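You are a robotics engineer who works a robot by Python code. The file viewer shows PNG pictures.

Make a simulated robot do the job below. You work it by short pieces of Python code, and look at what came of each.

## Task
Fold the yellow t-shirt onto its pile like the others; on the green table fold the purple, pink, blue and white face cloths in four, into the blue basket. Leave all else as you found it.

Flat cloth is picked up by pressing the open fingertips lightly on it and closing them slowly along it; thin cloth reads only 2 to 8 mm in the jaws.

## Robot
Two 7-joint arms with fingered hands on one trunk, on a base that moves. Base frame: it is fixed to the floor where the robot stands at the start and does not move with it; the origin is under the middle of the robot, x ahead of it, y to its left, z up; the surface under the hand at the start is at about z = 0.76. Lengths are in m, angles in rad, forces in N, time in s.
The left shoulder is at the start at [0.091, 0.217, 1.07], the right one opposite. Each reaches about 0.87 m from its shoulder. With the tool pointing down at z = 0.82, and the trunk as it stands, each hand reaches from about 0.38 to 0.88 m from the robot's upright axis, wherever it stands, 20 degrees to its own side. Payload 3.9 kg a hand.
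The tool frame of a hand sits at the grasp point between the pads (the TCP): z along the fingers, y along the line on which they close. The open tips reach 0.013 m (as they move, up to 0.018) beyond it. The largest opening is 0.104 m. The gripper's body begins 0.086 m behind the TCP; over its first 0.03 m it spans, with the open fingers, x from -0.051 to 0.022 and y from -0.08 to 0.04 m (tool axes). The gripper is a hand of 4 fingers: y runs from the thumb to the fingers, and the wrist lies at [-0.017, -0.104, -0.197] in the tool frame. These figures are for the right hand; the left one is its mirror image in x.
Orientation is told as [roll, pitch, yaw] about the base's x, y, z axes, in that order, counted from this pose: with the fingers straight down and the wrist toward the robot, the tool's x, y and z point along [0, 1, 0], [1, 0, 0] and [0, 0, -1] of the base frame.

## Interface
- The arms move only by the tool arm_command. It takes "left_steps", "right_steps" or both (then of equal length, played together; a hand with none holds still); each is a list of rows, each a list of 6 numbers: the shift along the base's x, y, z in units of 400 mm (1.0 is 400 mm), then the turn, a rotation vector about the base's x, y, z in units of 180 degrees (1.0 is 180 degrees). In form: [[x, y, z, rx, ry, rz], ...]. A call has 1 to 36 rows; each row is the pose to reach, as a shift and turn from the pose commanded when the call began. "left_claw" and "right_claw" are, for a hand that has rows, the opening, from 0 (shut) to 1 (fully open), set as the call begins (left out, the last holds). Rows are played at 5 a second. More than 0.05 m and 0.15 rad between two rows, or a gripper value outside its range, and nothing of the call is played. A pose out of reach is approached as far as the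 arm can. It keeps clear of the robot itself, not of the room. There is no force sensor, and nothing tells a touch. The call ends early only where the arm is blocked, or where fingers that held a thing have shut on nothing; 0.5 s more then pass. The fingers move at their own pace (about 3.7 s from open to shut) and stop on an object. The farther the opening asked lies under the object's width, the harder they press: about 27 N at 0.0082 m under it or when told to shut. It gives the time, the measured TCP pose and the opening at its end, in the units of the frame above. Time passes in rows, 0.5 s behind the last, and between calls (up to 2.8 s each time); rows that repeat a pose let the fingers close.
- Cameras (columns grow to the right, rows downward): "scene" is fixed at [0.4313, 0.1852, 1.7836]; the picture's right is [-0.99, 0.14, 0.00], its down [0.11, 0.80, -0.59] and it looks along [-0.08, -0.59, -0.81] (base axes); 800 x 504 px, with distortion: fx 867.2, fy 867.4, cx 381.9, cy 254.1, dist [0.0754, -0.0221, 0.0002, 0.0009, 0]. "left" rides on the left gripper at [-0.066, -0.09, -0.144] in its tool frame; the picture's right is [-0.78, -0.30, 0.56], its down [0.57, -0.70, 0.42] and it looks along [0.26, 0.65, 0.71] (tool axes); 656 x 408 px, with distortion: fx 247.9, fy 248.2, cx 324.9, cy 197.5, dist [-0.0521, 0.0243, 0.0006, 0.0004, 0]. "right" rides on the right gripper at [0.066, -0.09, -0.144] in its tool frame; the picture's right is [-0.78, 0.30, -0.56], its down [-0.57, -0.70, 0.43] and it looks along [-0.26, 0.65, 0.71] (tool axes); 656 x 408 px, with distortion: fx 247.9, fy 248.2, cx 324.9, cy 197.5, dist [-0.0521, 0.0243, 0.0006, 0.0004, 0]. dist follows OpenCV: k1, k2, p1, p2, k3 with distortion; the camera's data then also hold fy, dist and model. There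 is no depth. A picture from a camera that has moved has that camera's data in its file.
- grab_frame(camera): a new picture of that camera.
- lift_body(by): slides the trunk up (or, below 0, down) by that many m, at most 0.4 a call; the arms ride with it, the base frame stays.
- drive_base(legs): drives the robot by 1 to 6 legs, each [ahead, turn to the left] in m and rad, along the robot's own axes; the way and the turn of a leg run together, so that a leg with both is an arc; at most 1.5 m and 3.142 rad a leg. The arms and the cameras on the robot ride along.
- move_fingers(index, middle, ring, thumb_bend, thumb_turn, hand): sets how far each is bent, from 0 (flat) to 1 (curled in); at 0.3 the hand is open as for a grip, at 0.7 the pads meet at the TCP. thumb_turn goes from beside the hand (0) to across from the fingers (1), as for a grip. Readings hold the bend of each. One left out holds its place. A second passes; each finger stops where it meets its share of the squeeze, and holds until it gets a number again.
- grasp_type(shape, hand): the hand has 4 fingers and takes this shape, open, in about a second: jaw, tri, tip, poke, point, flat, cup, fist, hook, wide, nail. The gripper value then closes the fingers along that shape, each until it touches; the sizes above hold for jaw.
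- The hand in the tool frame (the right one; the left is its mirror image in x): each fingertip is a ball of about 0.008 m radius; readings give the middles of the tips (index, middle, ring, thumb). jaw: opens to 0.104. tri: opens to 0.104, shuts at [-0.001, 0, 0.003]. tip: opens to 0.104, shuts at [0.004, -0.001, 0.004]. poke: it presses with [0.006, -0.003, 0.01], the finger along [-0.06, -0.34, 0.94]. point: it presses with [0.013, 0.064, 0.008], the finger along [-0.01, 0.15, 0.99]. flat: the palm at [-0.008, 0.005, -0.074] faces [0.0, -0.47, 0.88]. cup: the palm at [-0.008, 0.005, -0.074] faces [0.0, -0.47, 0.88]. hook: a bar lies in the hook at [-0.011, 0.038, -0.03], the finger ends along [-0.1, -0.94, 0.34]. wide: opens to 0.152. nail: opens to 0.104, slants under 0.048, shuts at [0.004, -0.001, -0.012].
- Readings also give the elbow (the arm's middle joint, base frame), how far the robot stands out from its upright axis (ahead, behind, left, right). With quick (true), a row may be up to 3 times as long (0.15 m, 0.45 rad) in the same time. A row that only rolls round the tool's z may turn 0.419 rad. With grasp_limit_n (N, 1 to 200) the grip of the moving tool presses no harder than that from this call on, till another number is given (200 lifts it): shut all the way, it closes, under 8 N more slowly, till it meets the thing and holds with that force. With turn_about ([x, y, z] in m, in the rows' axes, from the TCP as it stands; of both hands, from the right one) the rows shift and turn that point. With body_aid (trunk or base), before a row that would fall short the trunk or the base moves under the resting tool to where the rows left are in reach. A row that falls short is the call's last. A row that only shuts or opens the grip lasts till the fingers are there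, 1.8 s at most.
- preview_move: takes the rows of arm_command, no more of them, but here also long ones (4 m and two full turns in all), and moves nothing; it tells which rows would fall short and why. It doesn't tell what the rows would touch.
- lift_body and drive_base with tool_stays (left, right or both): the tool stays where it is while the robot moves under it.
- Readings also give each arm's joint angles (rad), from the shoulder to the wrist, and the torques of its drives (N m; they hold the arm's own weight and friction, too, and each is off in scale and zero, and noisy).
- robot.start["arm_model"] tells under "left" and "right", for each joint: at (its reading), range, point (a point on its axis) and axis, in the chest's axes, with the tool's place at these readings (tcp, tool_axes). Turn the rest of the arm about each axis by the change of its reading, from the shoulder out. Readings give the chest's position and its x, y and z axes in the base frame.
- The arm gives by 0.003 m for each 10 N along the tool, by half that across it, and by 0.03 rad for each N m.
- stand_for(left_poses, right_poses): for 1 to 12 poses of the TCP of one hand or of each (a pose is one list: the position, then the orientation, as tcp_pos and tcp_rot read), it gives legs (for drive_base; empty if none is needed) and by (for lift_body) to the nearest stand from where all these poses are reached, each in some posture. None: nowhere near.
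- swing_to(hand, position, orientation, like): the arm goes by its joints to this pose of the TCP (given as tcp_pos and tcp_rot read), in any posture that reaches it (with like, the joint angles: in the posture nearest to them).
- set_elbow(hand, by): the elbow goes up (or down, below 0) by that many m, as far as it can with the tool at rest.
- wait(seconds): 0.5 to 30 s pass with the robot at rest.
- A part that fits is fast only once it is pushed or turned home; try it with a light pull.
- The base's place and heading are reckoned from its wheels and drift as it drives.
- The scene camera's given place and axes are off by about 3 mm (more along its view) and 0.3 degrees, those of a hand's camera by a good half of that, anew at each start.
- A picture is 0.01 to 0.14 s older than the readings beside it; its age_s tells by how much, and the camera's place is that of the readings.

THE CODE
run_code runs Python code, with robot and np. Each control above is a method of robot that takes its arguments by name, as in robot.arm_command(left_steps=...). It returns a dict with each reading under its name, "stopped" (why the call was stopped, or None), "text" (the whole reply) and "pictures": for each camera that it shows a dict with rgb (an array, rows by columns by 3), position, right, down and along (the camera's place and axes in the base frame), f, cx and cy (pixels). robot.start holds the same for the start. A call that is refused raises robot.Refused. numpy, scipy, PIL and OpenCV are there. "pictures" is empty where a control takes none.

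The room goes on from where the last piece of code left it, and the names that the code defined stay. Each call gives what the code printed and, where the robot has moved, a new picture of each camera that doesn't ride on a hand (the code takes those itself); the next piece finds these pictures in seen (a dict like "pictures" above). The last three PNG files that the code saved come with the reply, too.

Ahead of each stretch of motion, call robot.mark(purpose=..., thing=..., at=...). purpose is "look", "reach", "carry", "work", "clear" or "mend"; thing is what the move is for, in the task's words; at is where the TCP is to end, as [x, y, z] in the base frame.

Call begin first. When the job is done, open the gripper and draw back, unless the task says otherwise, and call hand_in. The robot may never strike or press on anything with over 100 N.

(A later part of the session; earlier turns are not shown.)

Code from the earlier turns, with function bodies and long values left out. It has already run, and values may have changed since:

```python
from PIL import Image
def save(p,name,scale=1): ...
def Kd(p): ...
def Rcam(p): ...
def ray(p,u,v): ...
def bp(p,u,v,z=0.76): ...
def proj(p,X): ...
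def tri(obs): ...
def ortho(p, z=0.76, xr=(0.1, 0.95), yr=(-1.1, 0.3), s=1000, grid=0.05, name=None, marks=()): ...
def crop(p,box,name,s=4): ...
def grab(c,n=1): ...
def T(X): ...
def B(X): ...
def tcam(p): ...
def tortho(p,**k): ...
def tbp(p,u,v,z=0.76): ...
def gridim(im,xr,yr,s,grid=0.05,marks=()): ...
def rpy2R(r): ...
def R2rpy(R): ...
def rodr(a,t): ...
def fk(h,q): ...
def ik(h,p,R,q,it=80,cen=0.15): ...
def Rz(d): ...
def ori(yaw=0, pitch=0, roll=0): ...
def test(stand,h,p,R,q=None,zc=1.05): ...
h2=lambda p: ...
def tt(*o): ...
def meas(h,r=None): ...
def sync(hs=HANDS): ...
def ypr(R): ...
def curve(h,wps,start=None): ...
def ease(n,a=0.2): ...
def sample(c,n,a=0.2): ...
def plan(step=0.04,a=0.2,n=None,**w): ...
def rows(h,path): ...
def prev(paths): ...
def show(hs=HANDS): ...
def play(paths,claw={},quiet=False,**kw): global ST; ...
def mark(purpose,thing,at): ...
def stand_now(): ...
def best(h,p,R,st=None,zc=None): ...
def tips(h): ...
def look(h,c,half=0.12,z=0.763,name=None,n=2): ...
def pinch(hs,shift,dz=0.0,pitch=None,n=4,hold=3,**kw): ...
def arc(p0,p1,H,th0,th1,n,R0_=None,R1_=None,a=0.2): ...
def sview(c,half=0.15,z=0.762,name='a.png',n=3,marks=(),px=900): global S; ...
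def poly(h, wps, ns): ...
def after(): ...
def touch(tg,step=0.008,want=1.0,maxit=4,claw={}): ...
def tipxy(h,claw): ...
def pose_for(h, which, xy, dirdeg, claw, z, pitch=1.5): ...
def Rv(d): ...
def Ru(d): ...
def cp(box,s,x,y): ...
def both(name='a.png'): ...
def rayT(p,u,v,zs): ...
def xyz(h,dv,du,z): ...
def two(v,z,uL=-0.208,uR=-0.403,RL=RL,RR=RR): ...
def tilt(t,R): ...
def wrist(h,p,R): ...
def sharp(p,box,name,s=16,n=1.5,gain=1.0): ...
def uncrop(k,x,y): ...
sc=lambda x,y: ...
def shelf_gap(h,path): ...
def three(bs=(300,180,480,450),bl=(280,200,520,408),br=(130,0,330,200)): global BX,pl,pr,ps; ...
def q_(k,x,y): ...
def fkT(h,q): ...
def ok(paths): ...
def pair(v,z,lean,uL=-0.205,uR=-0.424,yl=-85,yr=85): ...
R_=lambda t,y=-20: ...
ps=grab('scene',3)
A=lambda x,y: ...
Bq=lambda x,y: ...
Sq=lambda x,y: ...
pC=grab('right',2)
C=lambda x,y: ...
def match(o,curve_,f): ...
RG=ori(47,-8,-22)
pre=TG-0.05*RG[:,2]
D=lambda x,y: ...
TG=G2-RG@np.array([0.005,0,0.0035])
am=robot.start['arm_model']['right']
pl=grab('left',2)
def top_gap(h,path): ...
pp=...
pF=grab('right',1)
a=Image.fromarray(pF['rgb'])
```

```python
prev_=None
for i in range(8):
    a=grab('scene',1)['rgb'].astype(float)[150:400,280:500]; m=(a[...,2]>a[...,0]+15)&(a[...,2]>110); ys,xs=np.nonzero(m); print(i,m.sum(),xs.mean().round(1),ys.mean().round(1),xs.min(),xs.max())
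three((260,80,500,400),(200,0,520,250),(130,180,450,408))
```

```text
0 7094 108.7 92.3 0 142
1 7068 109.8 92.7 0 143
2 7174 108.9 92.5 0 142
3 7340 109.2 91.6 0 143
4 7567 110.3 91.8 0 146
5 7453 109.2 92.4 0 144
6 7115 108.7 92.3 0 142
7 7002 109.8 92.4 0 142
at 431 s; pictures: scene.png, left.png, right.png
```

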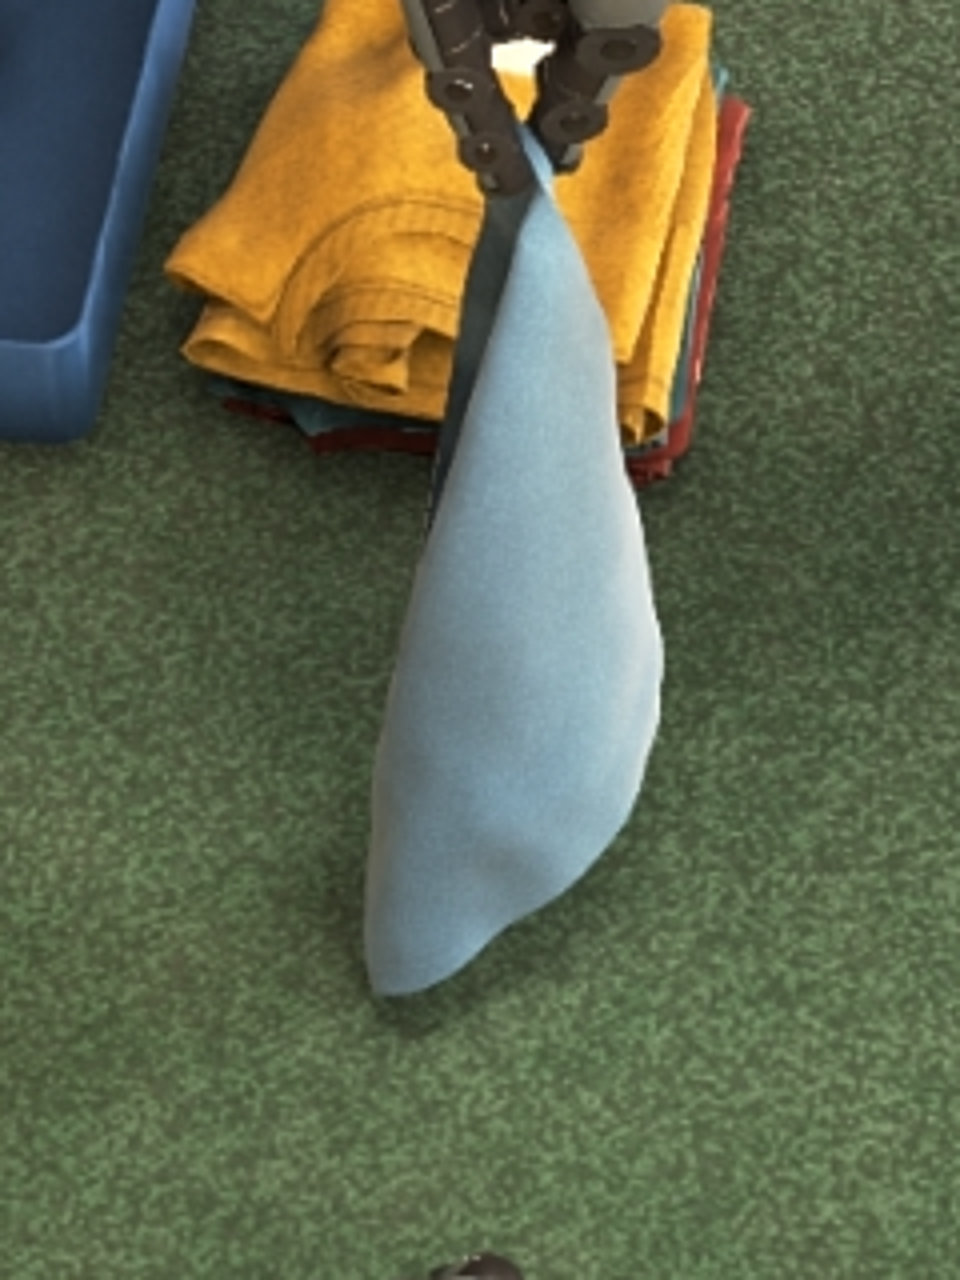

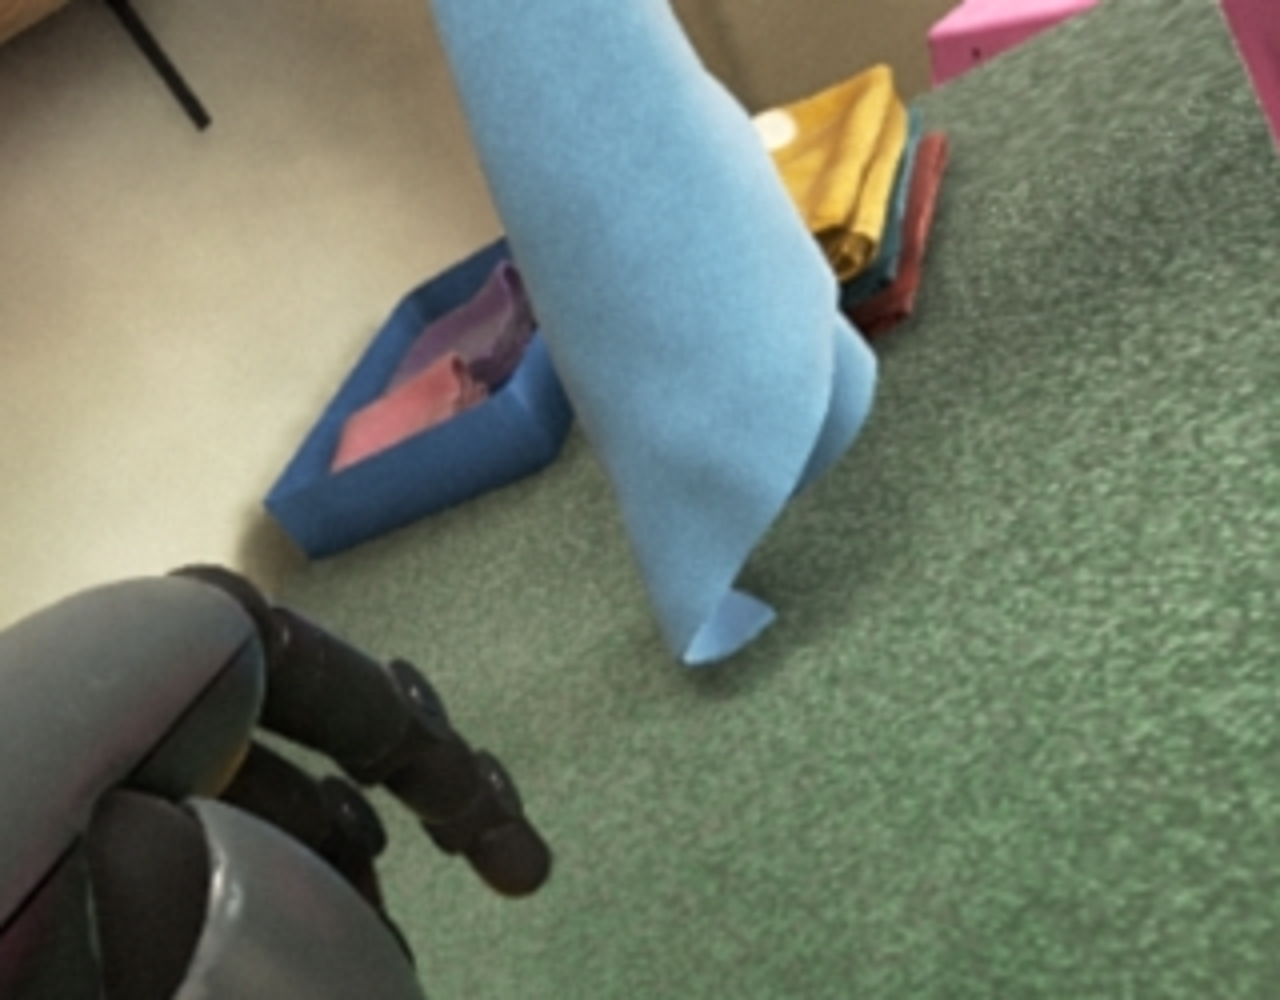

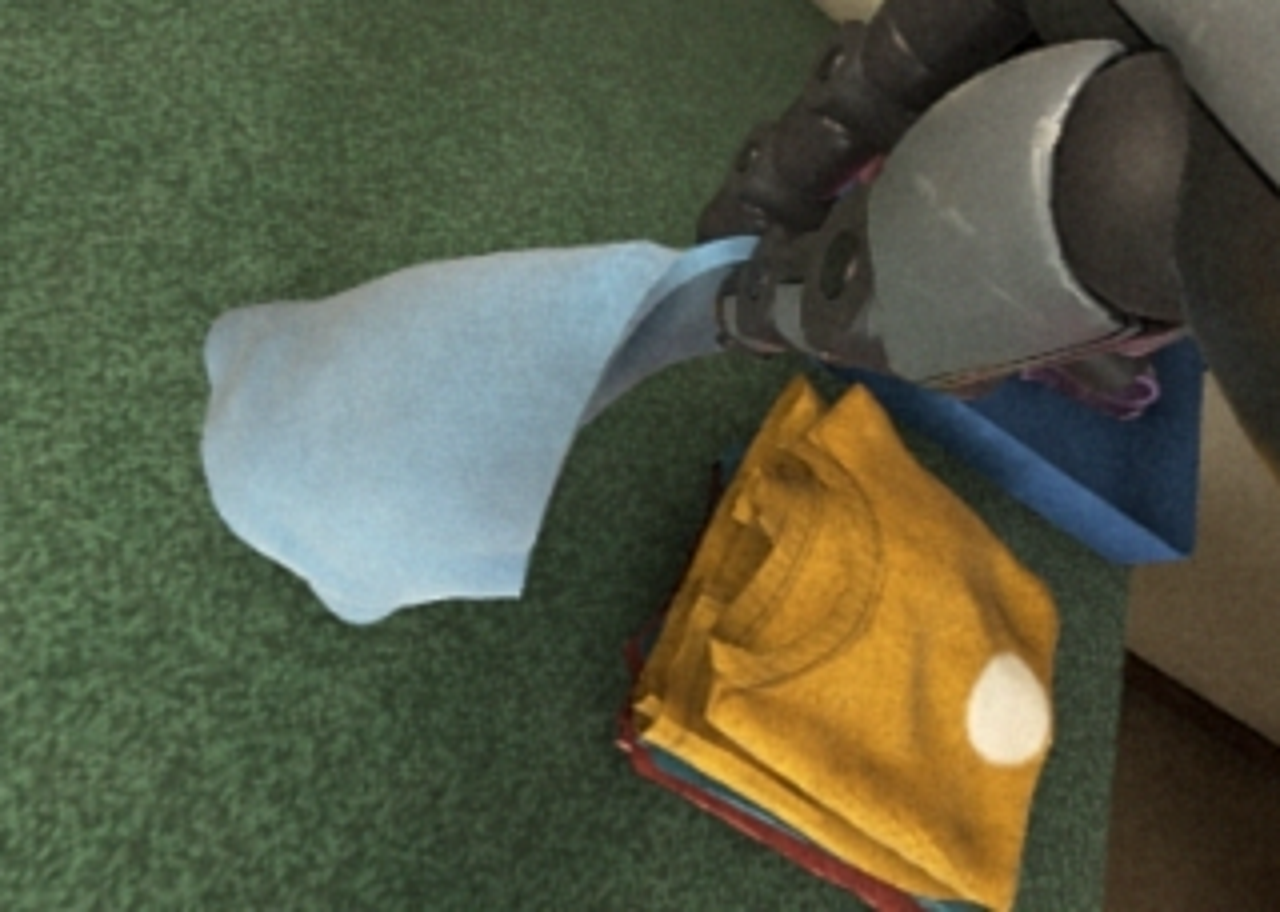

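```python
def opening(R,ang=40):
    b=R@np.array([np.sin(np.radians(ang)),0,np.cos(np.radians(ang))]); return round((np.degrees(np.arctan2(b[1],b[0]))+180)%360),round(np.degrees(np.arccos(-b[2])))
for P_ in [(0.45,-0.42,1.11),(0.42,-0.44,1.10)]:
  for c in [(-45,15,-45),(-60,15,-35),(-45,25,-45),(-30,20,-55),(-75,15,-25),(-90,10,-25),(-60,5,-40),(-90,0,-30),(-70,0,-35),(-40,10,-40)]:
    R=ori(*c); pp=plan(step=0.03,n=14,right=[(P_,R)])
    print(P_,c,opening(R),wrist('right',np.array(P_),R).round(2),best('right',np.array(P_),R)[:2],ok(pp)[1][:60])
```

```text
(0.45, -0.42, 1.11) (-45, 15, -45) (116, 16) [ 0.44 -0.23  1.23] (np.float64(0.08), array([ 2.43,  0.57, -2.2 ,  1.72,  1.83, -1.92,  1.65])) every row is in reach
(0.45, -0.42, 1.11) (-60, 15, -35) (139, 16) [ 0.46 -0.25  1.25] (np.float64(0.04), array([ 2.42,  0.58, -2.2 ,  1.62,  1.96, -1.96,  1.84])) every row is in reach
(0.45, -0.42, 1.11) (-45, 25, -45) (123, 25) [ 0.43 -0.22  1.2 ] (np.float64(0.08), array([ 2.47,  0.49, -2.27,  1.76,  1.81, -1.93,  1.77])) every row is in reach
(0.45, -0.42, 1.11) (-30, 20, -55) (112, 25) [ 0.4  -0.22  1.19] (np.float64(0.12), array([ 2.47,  0.54, -2.24,  1.87,  1.66, -1.89,  1.58])) every row is in reach
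(0.45, -0.42, 1.11) (-75, 15, -25) (151, 21) [ 0.48 -0.26  1.26] (np.float64(0.02), array([ 2.41,  0.59, -2.19,  1.56,  2.07, -1.99,  2.07])) every row is in reach
(0.45, -0.42, 1.11) (-90, 10, -25) (147, 18) [ 0.52 -0.29  1.27] (np.float64(-0.32), array([ 2.41,  0.5 , -2.32,  1.35,  2.33, -1.99,  2.1 ])) every row is in reach
(0.45, -0.42, 1.11) (-60, 5, -40) (120, 5) [ 0.49 -0.26  1.26] (np.float64(0.01), array([ 2.37,  0.59, -2.17,  1.51,  2.03, -1.99,  1.67])) every row is in reach
(0.45, -0.42, 1.11) (-90, 0, -30) (180, 10) [ 0.53 -0.32  1.29] (np.float64(-0.49), array([ 2.36,  0.56, -2.27,  1.28,  2.38, -1.99,  2.  ])) every row is in reach
(0.45, -0.42, 1.11) (-70, 0, -35) (200, 5) [ 0.51 -0.29  1.28] (np.float64(-0.07), array([ 2.35,  0.62, -2.17,  1.43,  2.15, -1.99,  1.77])) every row is in reach
(0.45, -0.42, 1.11) (-40, 10, -40) (140, 10) [ 0.42 -0.25  1.25] (np.float64(0.13), array([ 2.41,  0.72, -2.1 ,  1.82,  1.75, -1.87,  1.63])) every row is in reach
(0.42, -0.44, 1.1) (-45, 15, -45) (116, 16) [ 0.41 -0.25  1.22] (np.float64(0.09), array([ 2.47,  0.66, -2.21,  1.89,  1.84, -1.91,  1.73])) every row is in reach
(0.42, -0.44, 1.1) (-60, 15, -35) (139, 16) [ 0.43 -0.27  1.24] (np.float64(0.06), array([ 2.46,  0.68, -2.2 ,  1.81,  1.97, -1.94,  1.92])) every row is in reach
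(0.42, -0.44, 1.1) (-45, 25, -45) (123, 25) [ 0.4  -0.24  1.19] (np.float64(0.09), array([ 2.51,  0.57, -2.28,  1.93,  1.82, -1.91,  1.86])) every row is in reach
(0.42, -0.44, 1.1) (-30, 20, -55) (112, 25) [ 0.37 -0.24  1.18] (np.float64(0.12), array([ 2.51,  0.62, -2.25,  2.03,  1.68, -1.88,  1.67])) every row is in reach
(0.42, -0.44, 1.1) (-75, 15, -25) (151, 21) [ 0.45 -0.28  1.25] (np.float64(0.04), array([ 2.45,  0.7 , -2.2 ,  1.75,  2.07, -1.96,  2.15])) every row is in reach
(0.42, -0.44, 1.1) (-90, 10, -25) (147, 18) [ 0.49 -0.31  1.26] (np.float64(-0.12), array([ 2.44,  0.65, -2.27,  1.56,  2.29, -1.99,  2.21])) every row is in reach
(0.42, -0.44, 1.1) (-60, 5, -40) (120, 5) [ 0.46 -0.28  1.25] (np.float64(0.04), array([ 2.41,  0.71, -2.17,  1.71,  2.03, -1.97,  1.76])) every row is in reach
(0.42, -0.44, 1.1) (-90, 0, -30) (180, 10) [ 0.5  -0.34  1.28] (np.float64(-0.22), array([ 2.39,  0.72, -2.23,  1.5 ,  2.34, -1.99,  2.1 ])) every row is in reach
(0.42, -0.44, 1.1) (-70, 0, -35) (200, 5) [ 0.48 -0.31  1.27] (np.float64(0.01), array([ 2.38,  0.76, -2.14,  1.64,  2.13, -1.99,  1.86])) every row is in reach
(0.42, -0.44, 1.1) (-40, 10, -40) (140, 10) [ 0.39 -0.27  1.24] (np.float64(0.13), array([ 2.44,  0.82, -2.11,  1.99,  1.75, -1.88,  1.7 ])) every row is in reach
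at 432 s; pictures: scene
```

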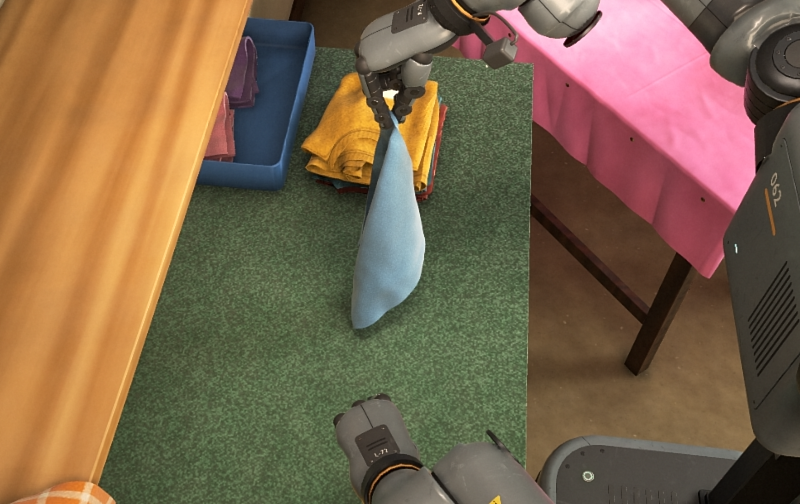

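```python
P_=(0.465,-0.415,1.115); R=ori(-45,15,-47)
pp=plan(step=0.03,n=16,right=[(P_,R)]); print(ok(pp),shelf_gap('right',pp['right']).min())
mark('work','blue face cloth',P_); play(pp)
def settle(n=8):
    for i in range(n): grab('scene',1)
settle(6); three((260,80,500,400),(200,0,520,250),(130,100,450,408))
```

```text
(True, 'every row is in reach') 0.071
right p [ 0.4634 -0.4146  1.1158] err [-1.6  0.4  0.8] ypr [-45.   15.3 -47. ] gap 0.0 bend [0.68, 1.0, 1.0, 0.7, 1.0] 
    q [ 2.35  0.56 -2.14  1.63  1.76 -2.01  1.6 ] tau [16.4  5.3  5.1 -6.5 -0.8 -1.1 -0.1] elb [ 0.22 -0.46  1.34]
t 435.7 chest z 1.1148 stopped None
at 438 s; pictures: scene, scene.png, left.png, right.png
```

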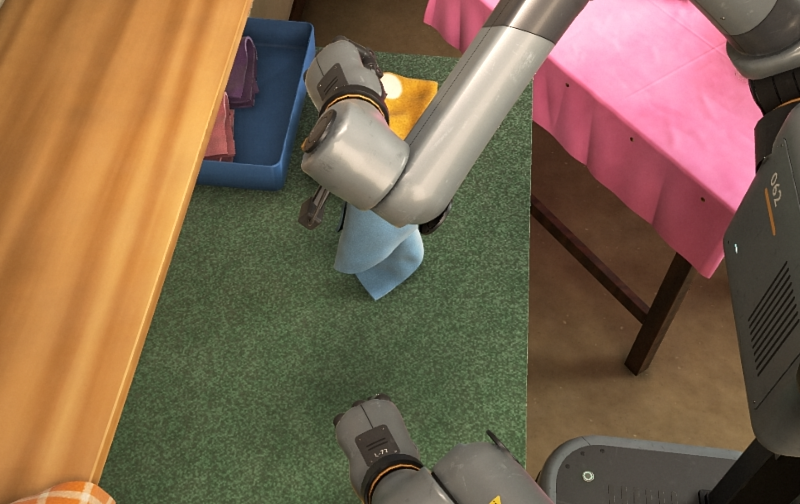

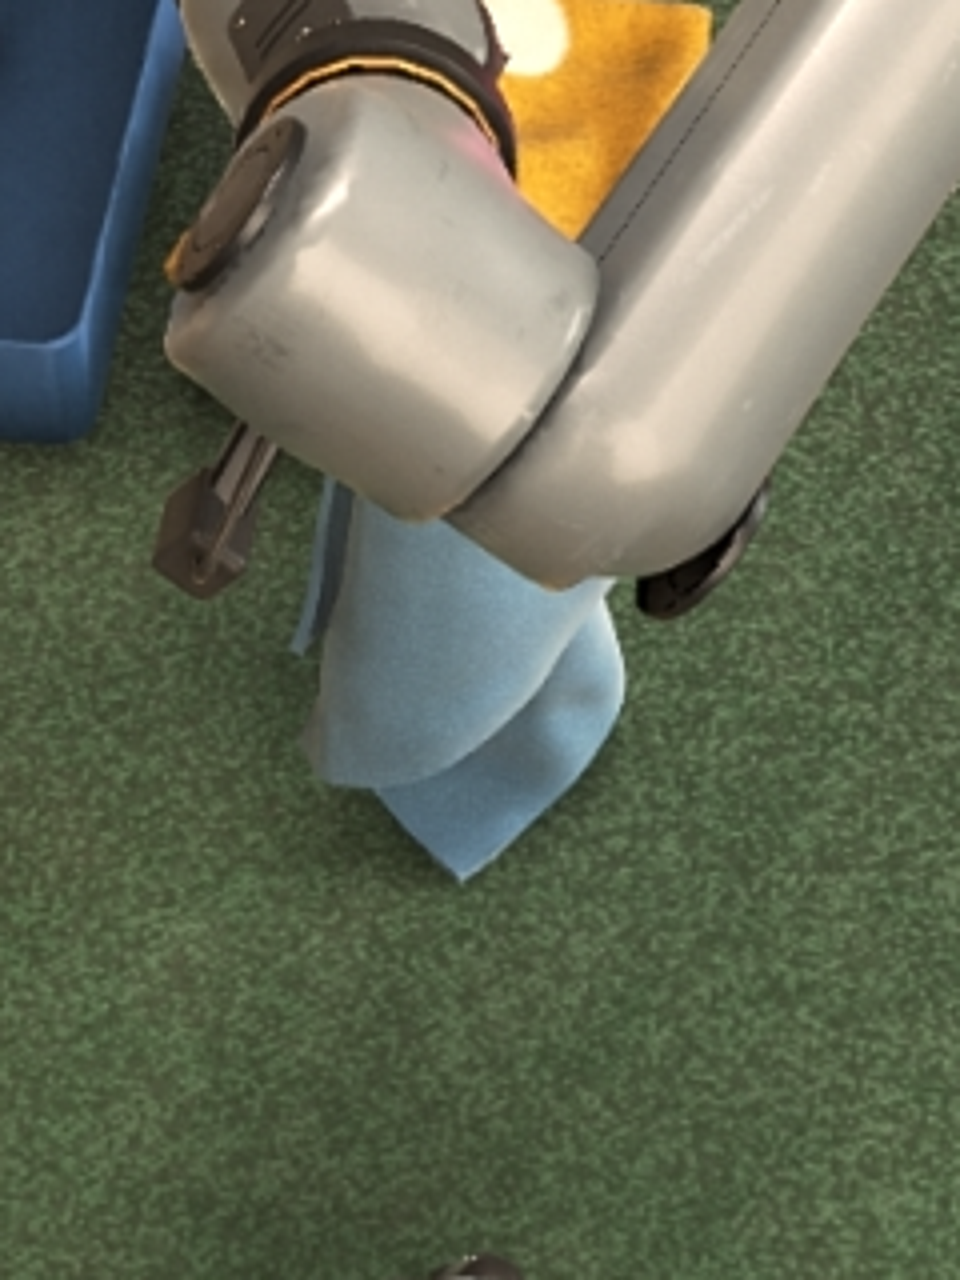

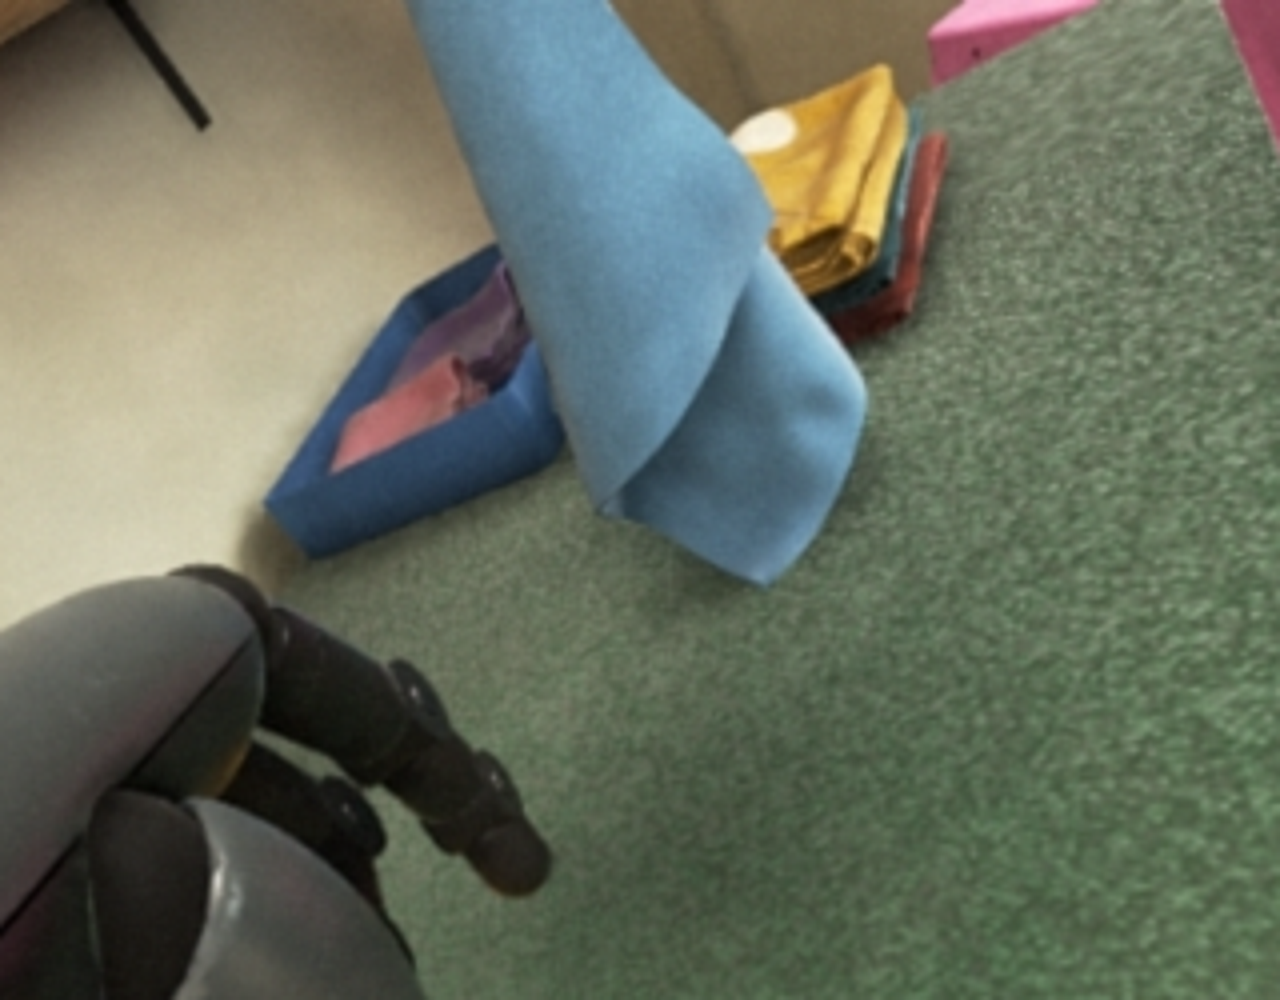

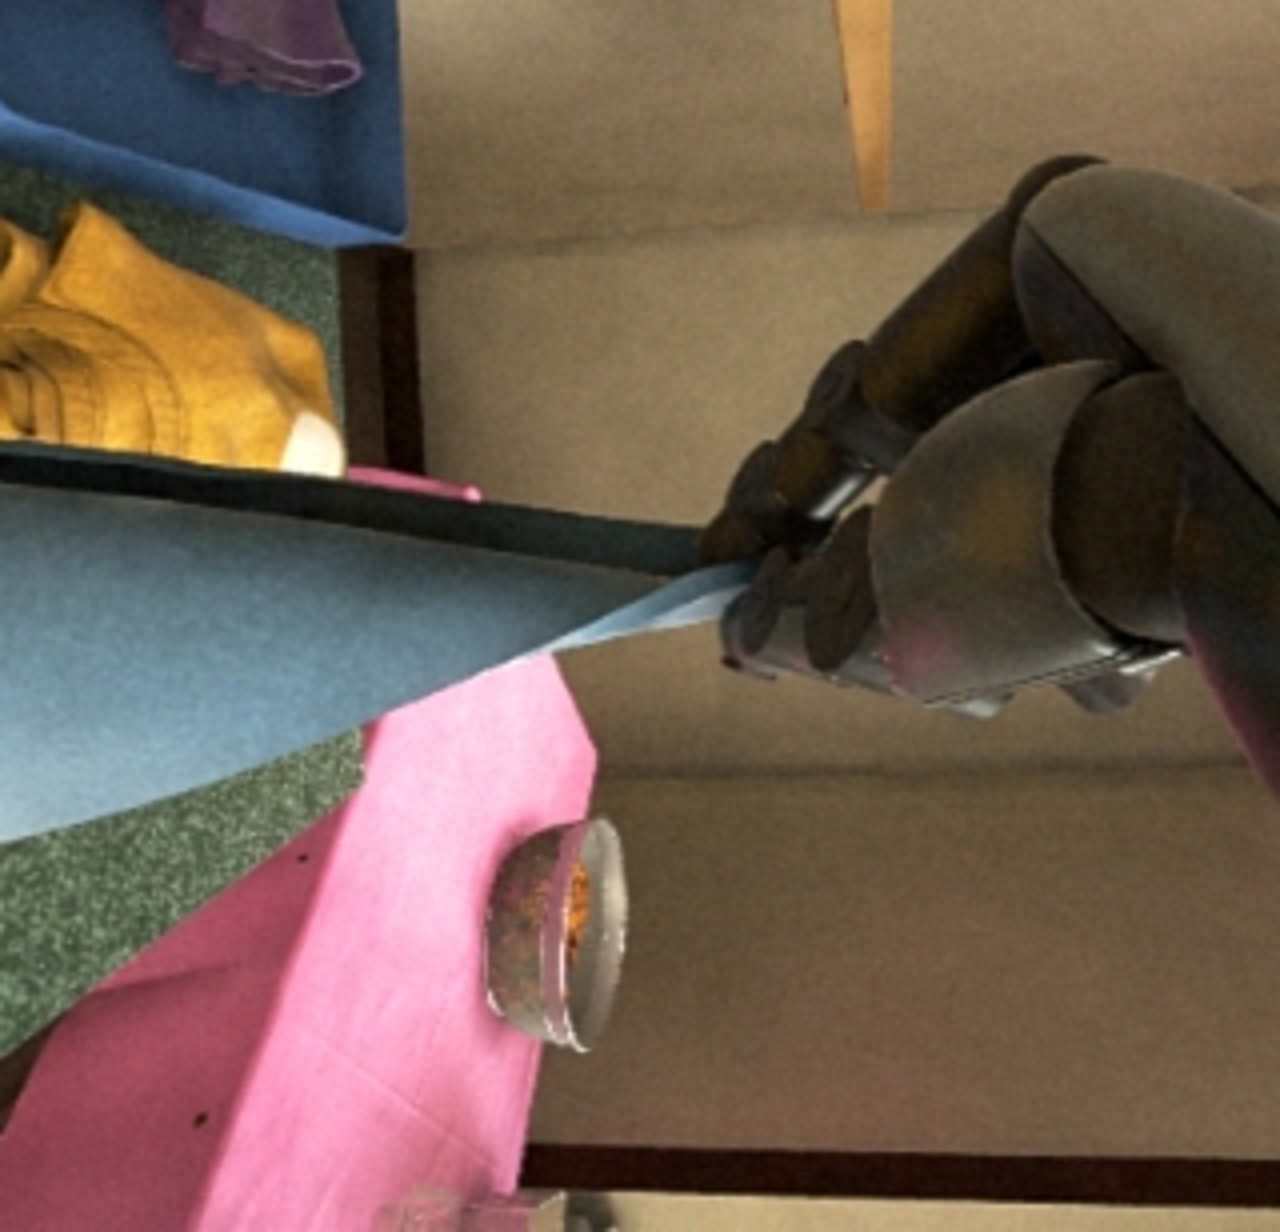

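```python
three((330,190,450,310),(300,0,460,160),(0,160,240,408))
sharp(pl,(320,0,440,150),'left.png',8); BL=(320,0,440,150); sharp(ps,(325,190,445,310),'scene.png',8); BS=(325,190,445,310)
```

```text
at 441 s; pictures: right.png, left.png, scene.png
```

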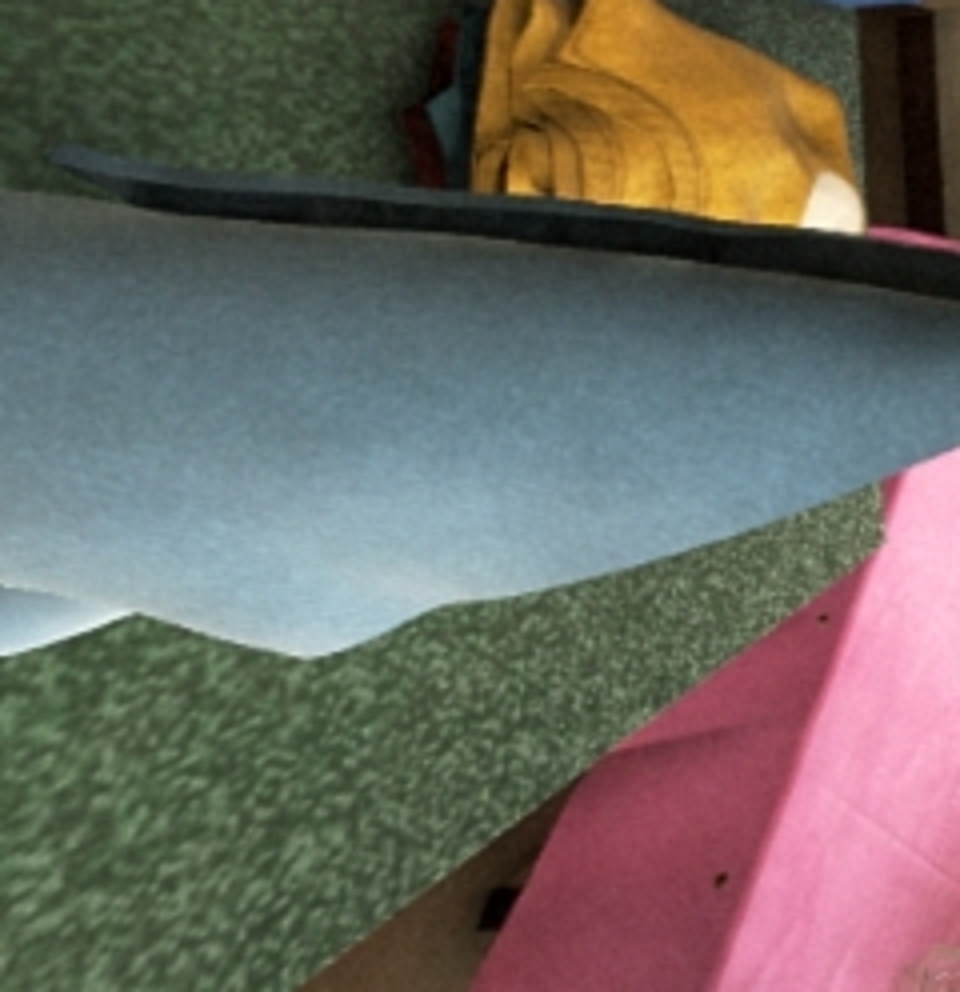

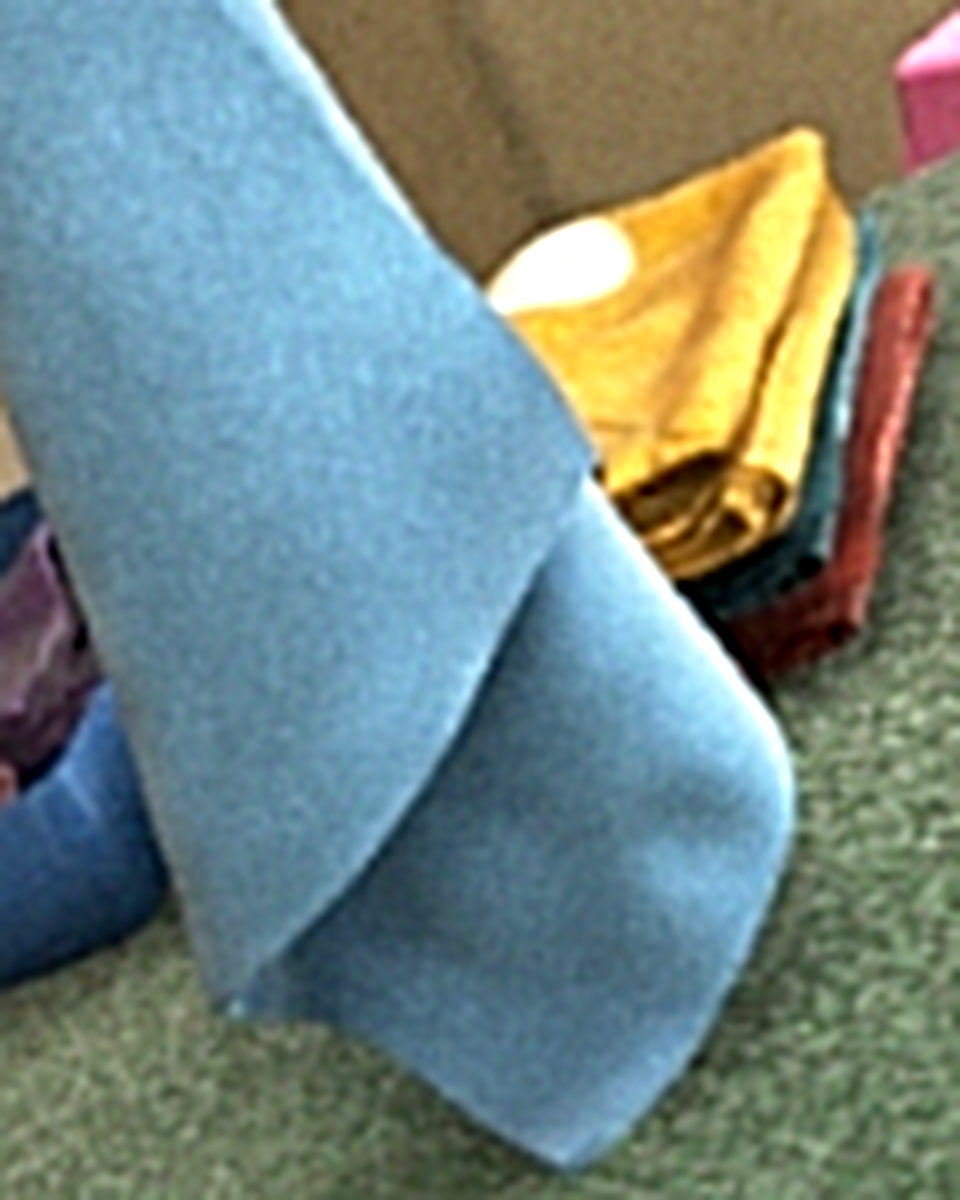

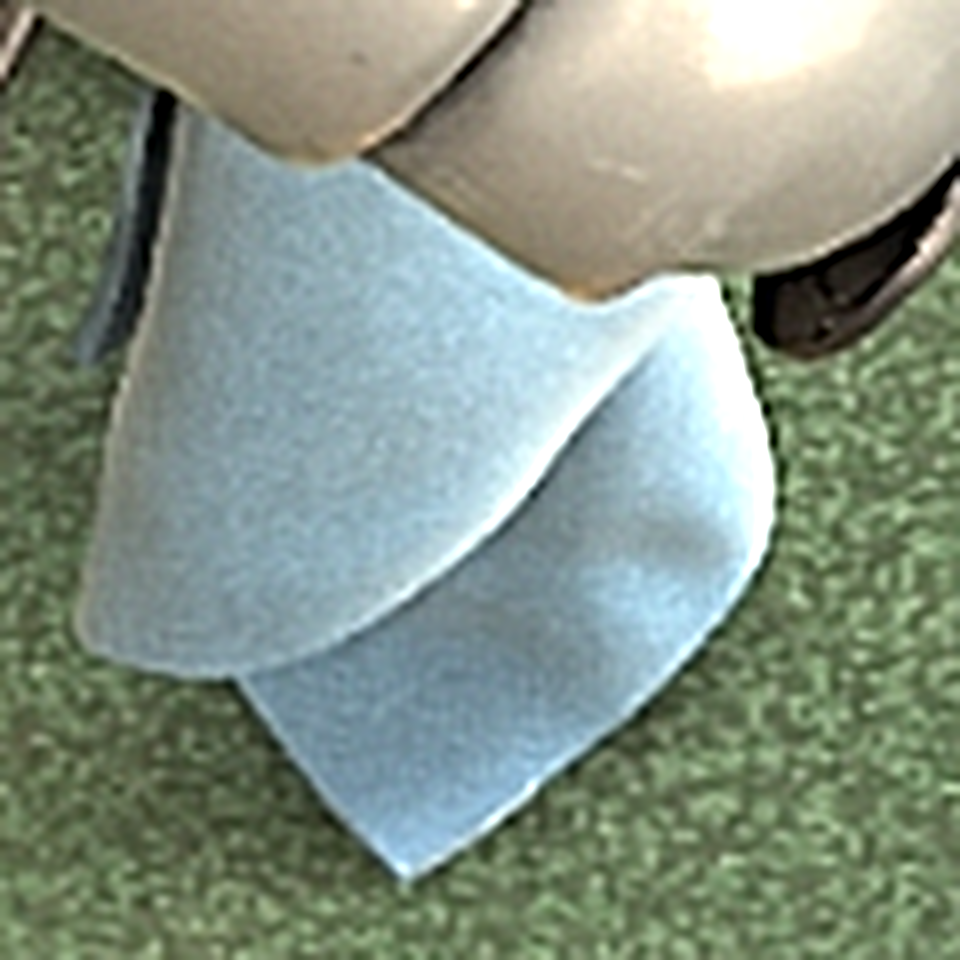

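```python
L_=lambda x,y:(pl,*cp(BL,8,x,y)); S_=lambda x,y:(ps,*cp(BS,8,x,y)); R__=lambda x,y:q_('r',x,y)
print('C2',tt(L_(596,460),R__(312,658)),tt(L_(596,460),R__(312,658),S_(712,275)))
print('C1',tt(L_(570,1168),S_(407,882)))
print('C4',tt(R__(58,155),S_(85,362)))
eR=[(312,658),(380,635),(440,605),(560,585),(700,545),(850,495),(958,450)]
for c in [(560,390),(500,315),(440,255),(350,120),(275,5)]: print('e1',match(L_(*c),eR,R__))
eR2=[(312,658),(230,642),(140,613),(60,598),(0,585)]
for c in [(570,510),(535,575),(490,665),(450,740)]: print('low',match(L_(*c),eR2,R__))
eS=[(712,275),(650,350),(560,460),(450,560),(330,645),(230,675),(100,655)]
for c in [(535,575),(450,740),(350,880),(240,990)]: print('lowS',match(L_(*c),eS,S_))
print('mid',tt(L_(792,800),S_(772,510)))
```

```text
C2 (array([ 0.4065, -0.4221,  0.8882]), array([0.0071, 0.0071])) (array([ 0.4075, -0.4218,  0.8885]), array([0.0065, 0.0078, 0.0019]))
C1 (array([ 0.4584, -0.3769,  0.763 ]), array([0.0035, 0.0035]))
C4 (array([ 0.5131, -0.4041,  0.8714]), array([0.0015, 0.0015]))
e1 (array([ 0.4086, -0.4146,  0.9022]), np.float64(0.0034), array([312., 658.]))
e1 (array([ 0.4126, -0.4041,  0.9193]), np.float64(0.0005), array([312., 658.]))
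e1 (array([ 0.4168, -0.3993,  0.9332]), np.float64(0.0), array([344., 647.]))
e1 (array([ 0.4231, -0.4056,  0.9567]), np.float64(0.0), array([484., 598.]))
e1 (array([ 0.4264, -0.4055,  0.9765]), np.float64(0.0001), array([575., 581.]))
low (array([ 0.4168, -0.41  ,  0.8811]), np.float64(0.0001), array([173., 624.]))
low (array([ 0.4249, -0.4024,  0.8757]), np.float64(0.0), array([ 94., 604.]))
low (array([ 0.4345, -0.3938,  0.8683]), np.float64(0.0022), array([  0., 585.]))
low (array([ 0.4397, -0.3905,  0.8642]), np.float64(0.0096), array([  0., 585.]))
lowS (array([ 0.4249, -0.4035,  0.8754]), np.float64(0.0003), array([607., 402.]))
lowS (array([ 0.4455, -0.3825,  0.8612]), np.float64(0.0), array([467., 544.]))
lowS (array([ 0.4698, -0.3665,  0.8496]), np.float64(0.0002), array([309., 651.]))
lowS (array([ 0.5069, -0.374 ,  0.8315]), np.float64(0.0003), array([100., 655.]))
mid (array([ 0.4024, -0.4434,  0.7928]), array([0.0047, 0.0047]))
at 441 s; pictures: none, as the robot has not moved
```

```python
for c in [(-70,0,50),(-70,0,40),(-65,10,50),(-75,15,50),(-60,0,60)]:
    R=ori(*c); Gp=np.array([0.427,-0.403,0.899]); pre=Gp-0.085*R[:,2]
    pp=plan(step=0.035,left=[((0.37,-0.25,0.925),ori(-64,8,20)),(pre,R),(Gp,R)])
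    print(c,pre.round(3),wrist('left',pre,R).round(2),best('left',pre,R),best('left',Gp,R)[0],ok(pp)[1][:100])
```

```text
(-70, 0, 50) [ 0.366 -0.425  0.954] [ 0.2  -0.38  1.09] (np.float64(0.43), array([ 1.5 ,  0.35, -1.52,  2.09,  0.36, -1.51,  0.65]), array([ 0.3 , -0.04,  1.11])) 0.6 every row is in reach
(-70, 0, 40) [ 0.376 -0.422  0.964] [ 0.23 -0.36  1.13] (np.float64(0.41), array([ 1.63,  0.47, -1.5 ,  2.11,  0.61, -1.32,  0.73]), array([ 0.3 , -0.02,  1.16])) 0.56 every row is in reach
(-65, 10, 50) [ 0.364 -0.422  0.953] [ 0.18 -0.37  1.07] (np.float64(0.45), array([ 0.73,  0.05, -1.23,  1.98, -0.34, -1.56,  0.14]), array([ 0.19, -0.06,  0.9 ])) 0.63 every row is in reach
(-75, 15, 50) [ 0.36  -0.406  0.952] [ 0.19 -0.31  1.06] (np.float64(0.37), array([ 0.6 ,  0.2 , -1.2 ,  2.15, -0.32, -1.32,  0.05]), array([ 0.17, -0.01,  0.88])) 0.55 every row is in reach
(-60, 0, 60) [ 0.363 -0.44   0.942] [ 0.17 -0.43  1.05] (np.float64(0.49), array([ 2.04,  0.14, -1.82,  1.96,  0.69, -1.52,  1.11]), array([ 0.26, -0.14,  1.24])) 0.46 every row is in reach
at 441 s; pictures: scene
```

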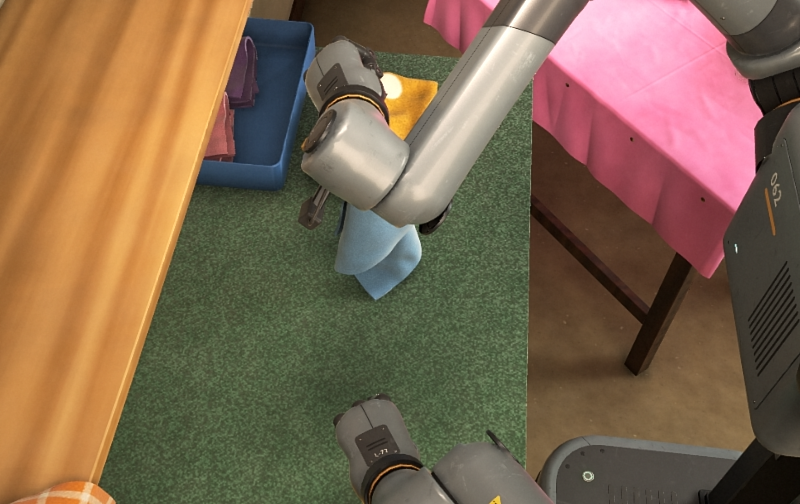

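```python
RL=ori(-70,3,50); pre=np.array([0.366,-0.418,0.95])
pp=plan(step=0.035,left=[((0.365,-0.25,0.925),ori(-64,8,20)),(pre,RL)]); print(ok(pp))
mark('reach','blue face cloth',pre); play(pp,claw={'left':0.26})
pl0=pl
three((300,150,500,350),(220,130,460,370),(0,160,240,408))
```

```text
(True, 'every row is in reach')
left p [ 0.3644 -0.4188  0.9504] err [-1.6 -0.8  0.4] ypr [-69.9   3.   50.1] gap 0.0264 bend [0.6, 0.93, 0.95, 0.6, 1.0] 
    q [ 2.11  0.4  -1.91  2.17  0.55 -1.2   1.22] tau [ 8.4  5.5  5.  -2.4 -1.3 -0.9  0.1] elb [ 0.26 -0.08  1.28]
t 444.0 chest z 1.1148 stopped None
at 444 s; pictures: scene, scene.png, left.png, right.png
```

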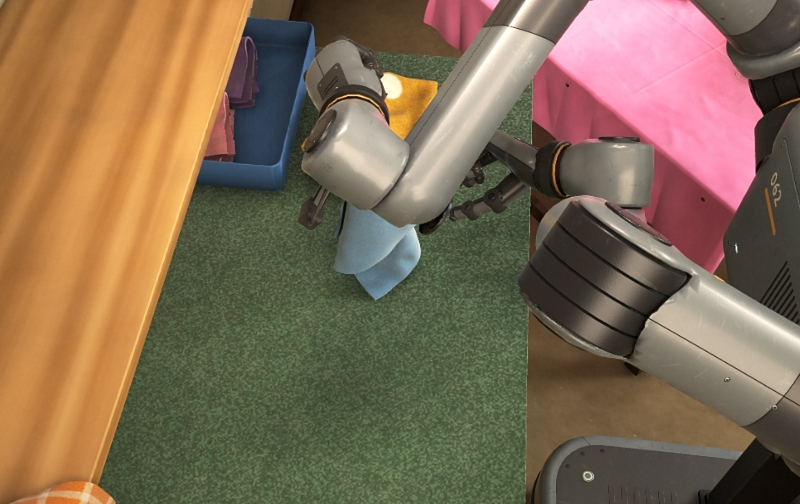

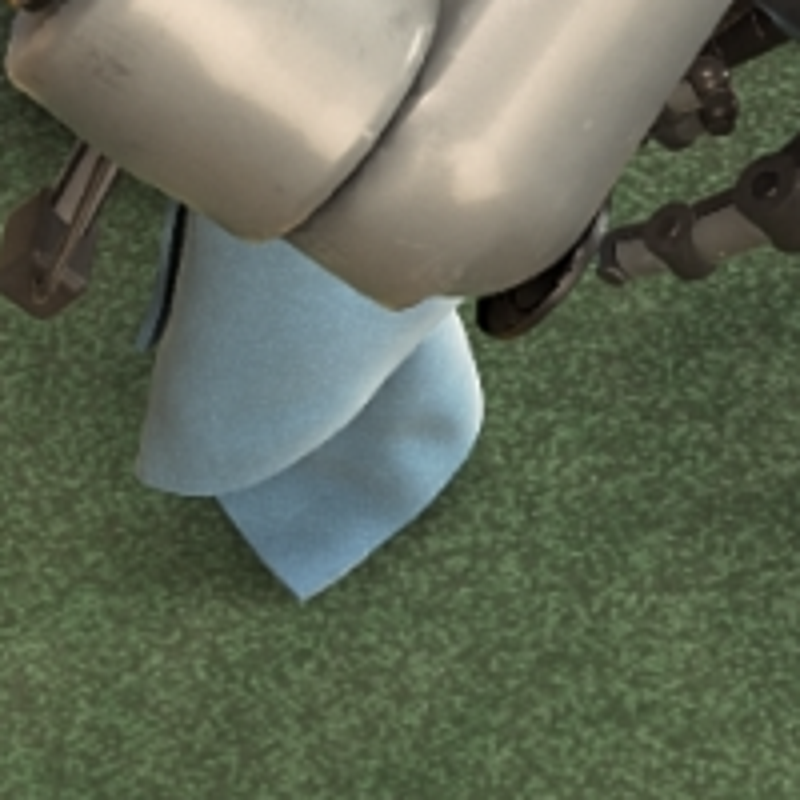

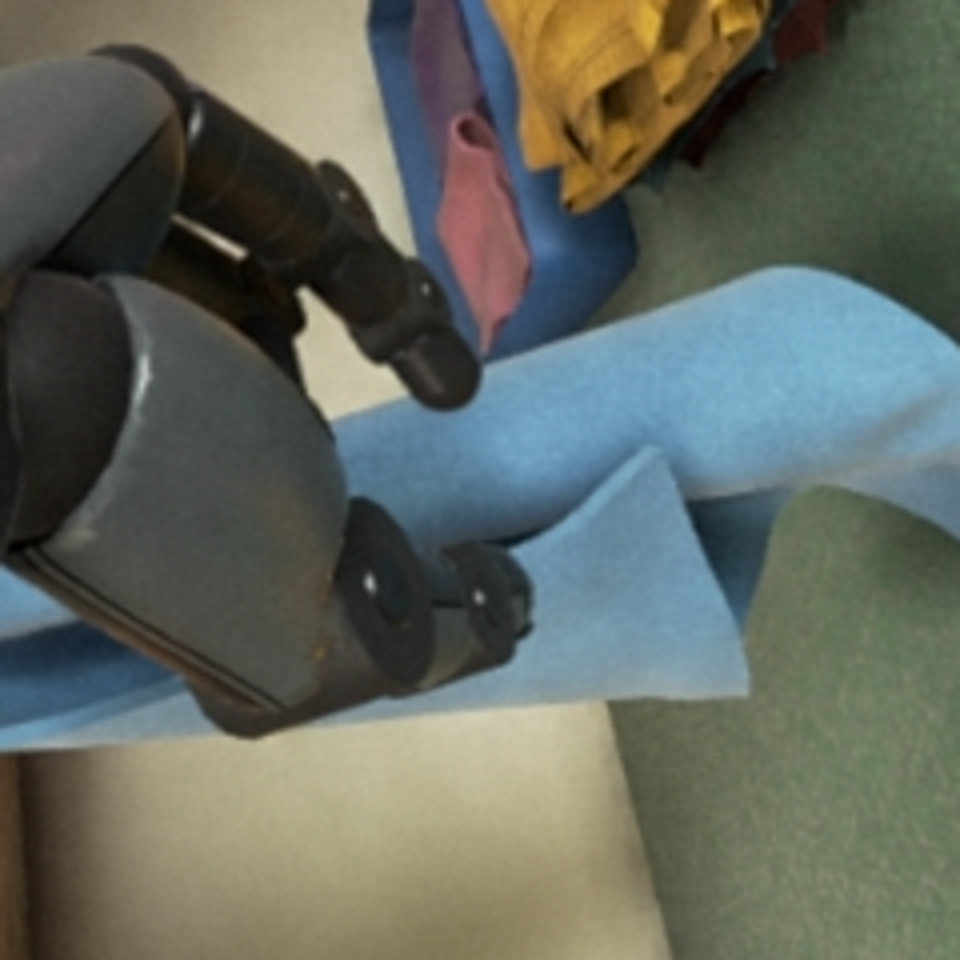

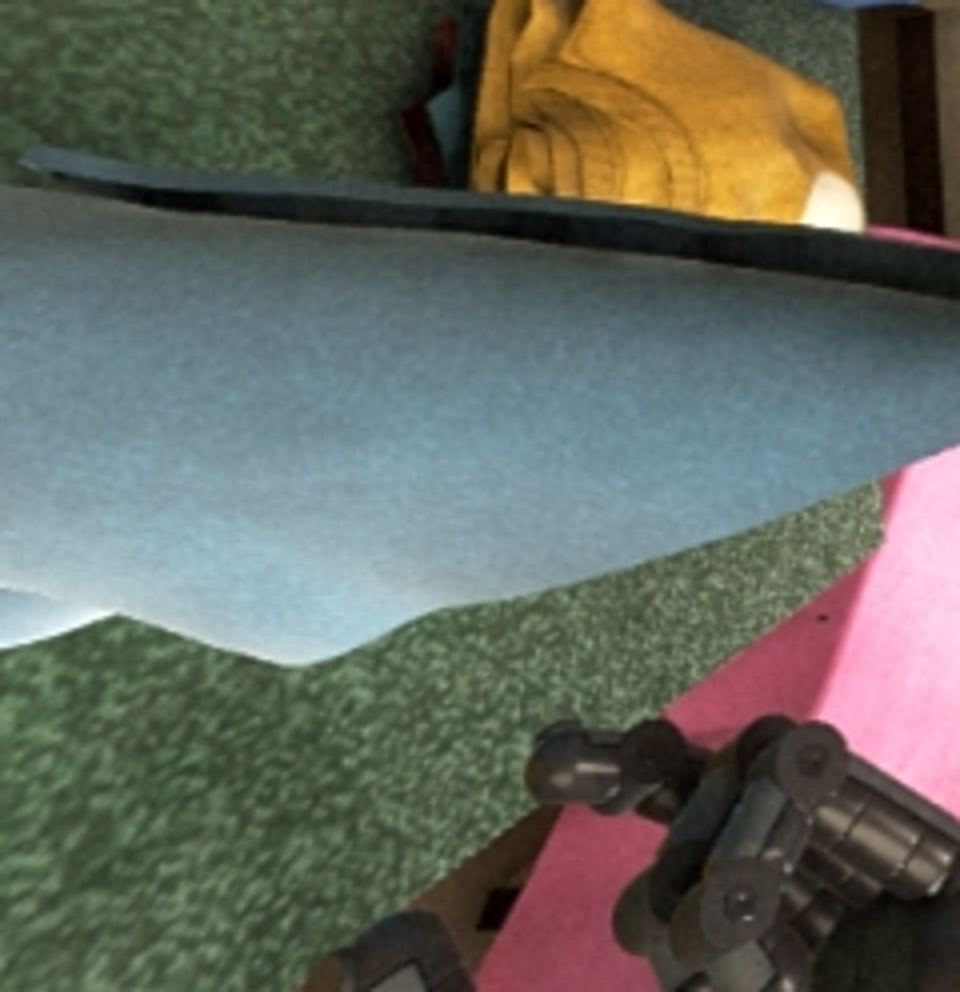

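```python
L0=lambda x,y:(pl0,*cp(BL,8,x,y)); L1=lambda x,y:q_('l',x,y)
print('C2',tt(L1(652,448),L0(596,460)),tt(L1(652,448),q_('r',297,665)))
e10=[(596,460),(560,390),(500,315),(440,255),(350,120),(275,5)]
for c in [(620,475),(580,512),(520,545)]: print('e1',match(L1(*c),e10,L0))
e20=[(596,460),(570,510),(535,575),(490,665),(450,740),(350,880)]
for c in [(675,490),(705,560),(740,635)]: print('e2',match(L1(*c),e20,L0))
b0=[(590,480),(680,595),(770,715),(792,800)]
for c in [(690,440),(760,415),(830,385)]: print('bulge',match(L1(*c),b0,L0))
print(tips('left'))
sharp(pl,(200,200,460,350),'left.png',7)
```

```text
C2 (array([ 0.4134, -0.4238,  0.8845]), array([0.002, 0.002])) (array([ 0.4013, -0.4221,  0.8921]), array([0.0002, 0.0002]))
e1 (array([ 0.4125, -0.4191,  0.8969]), np.float64(0.0001), array([564., 397.]))
e1 (array([ 0.4131, -0.4125,  0.9084]), np.float64(0.0002), array([532., 354.]))
e1 (array([ 0.4164, -0.4083,  0.9235]), np.float64(0.0001), array([475., 290.]))
e2 (array([ 0.4119, -0.4131,  0.8846]), np.float64(0.0), array([589., 473.]))
e2 (array([ 0.4246, -0.3969,  0.8765]), np.float64(0.0001), array([530., 584.]))
e2 (array([ 0.4411, -0.378 ,  0.8655]), np.float64(0.0), array([458., 724.]))
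bulge (array([ 0.4143, -0.4244,  0.8755]), np.float64(0.0004), array([604., 498.]))
bulge (array([ 0.4105, -0.4267,  0.8579]), np.float64(0.0003), array([656., 565.]))
bulge (array([ 0.4068, -0.4301,  0.8381]), np.float64(0.0002), array([713., 639.]))
[[ 0.3694 -0.4389  0.9416]
 [ 0.3361 -0.4245  0.9881]
 [ 0.3401 -0.4168  1.0079]
 [ 0.3586 -0.3963  0.9469]]
at 444 s; pictures: left.png
```

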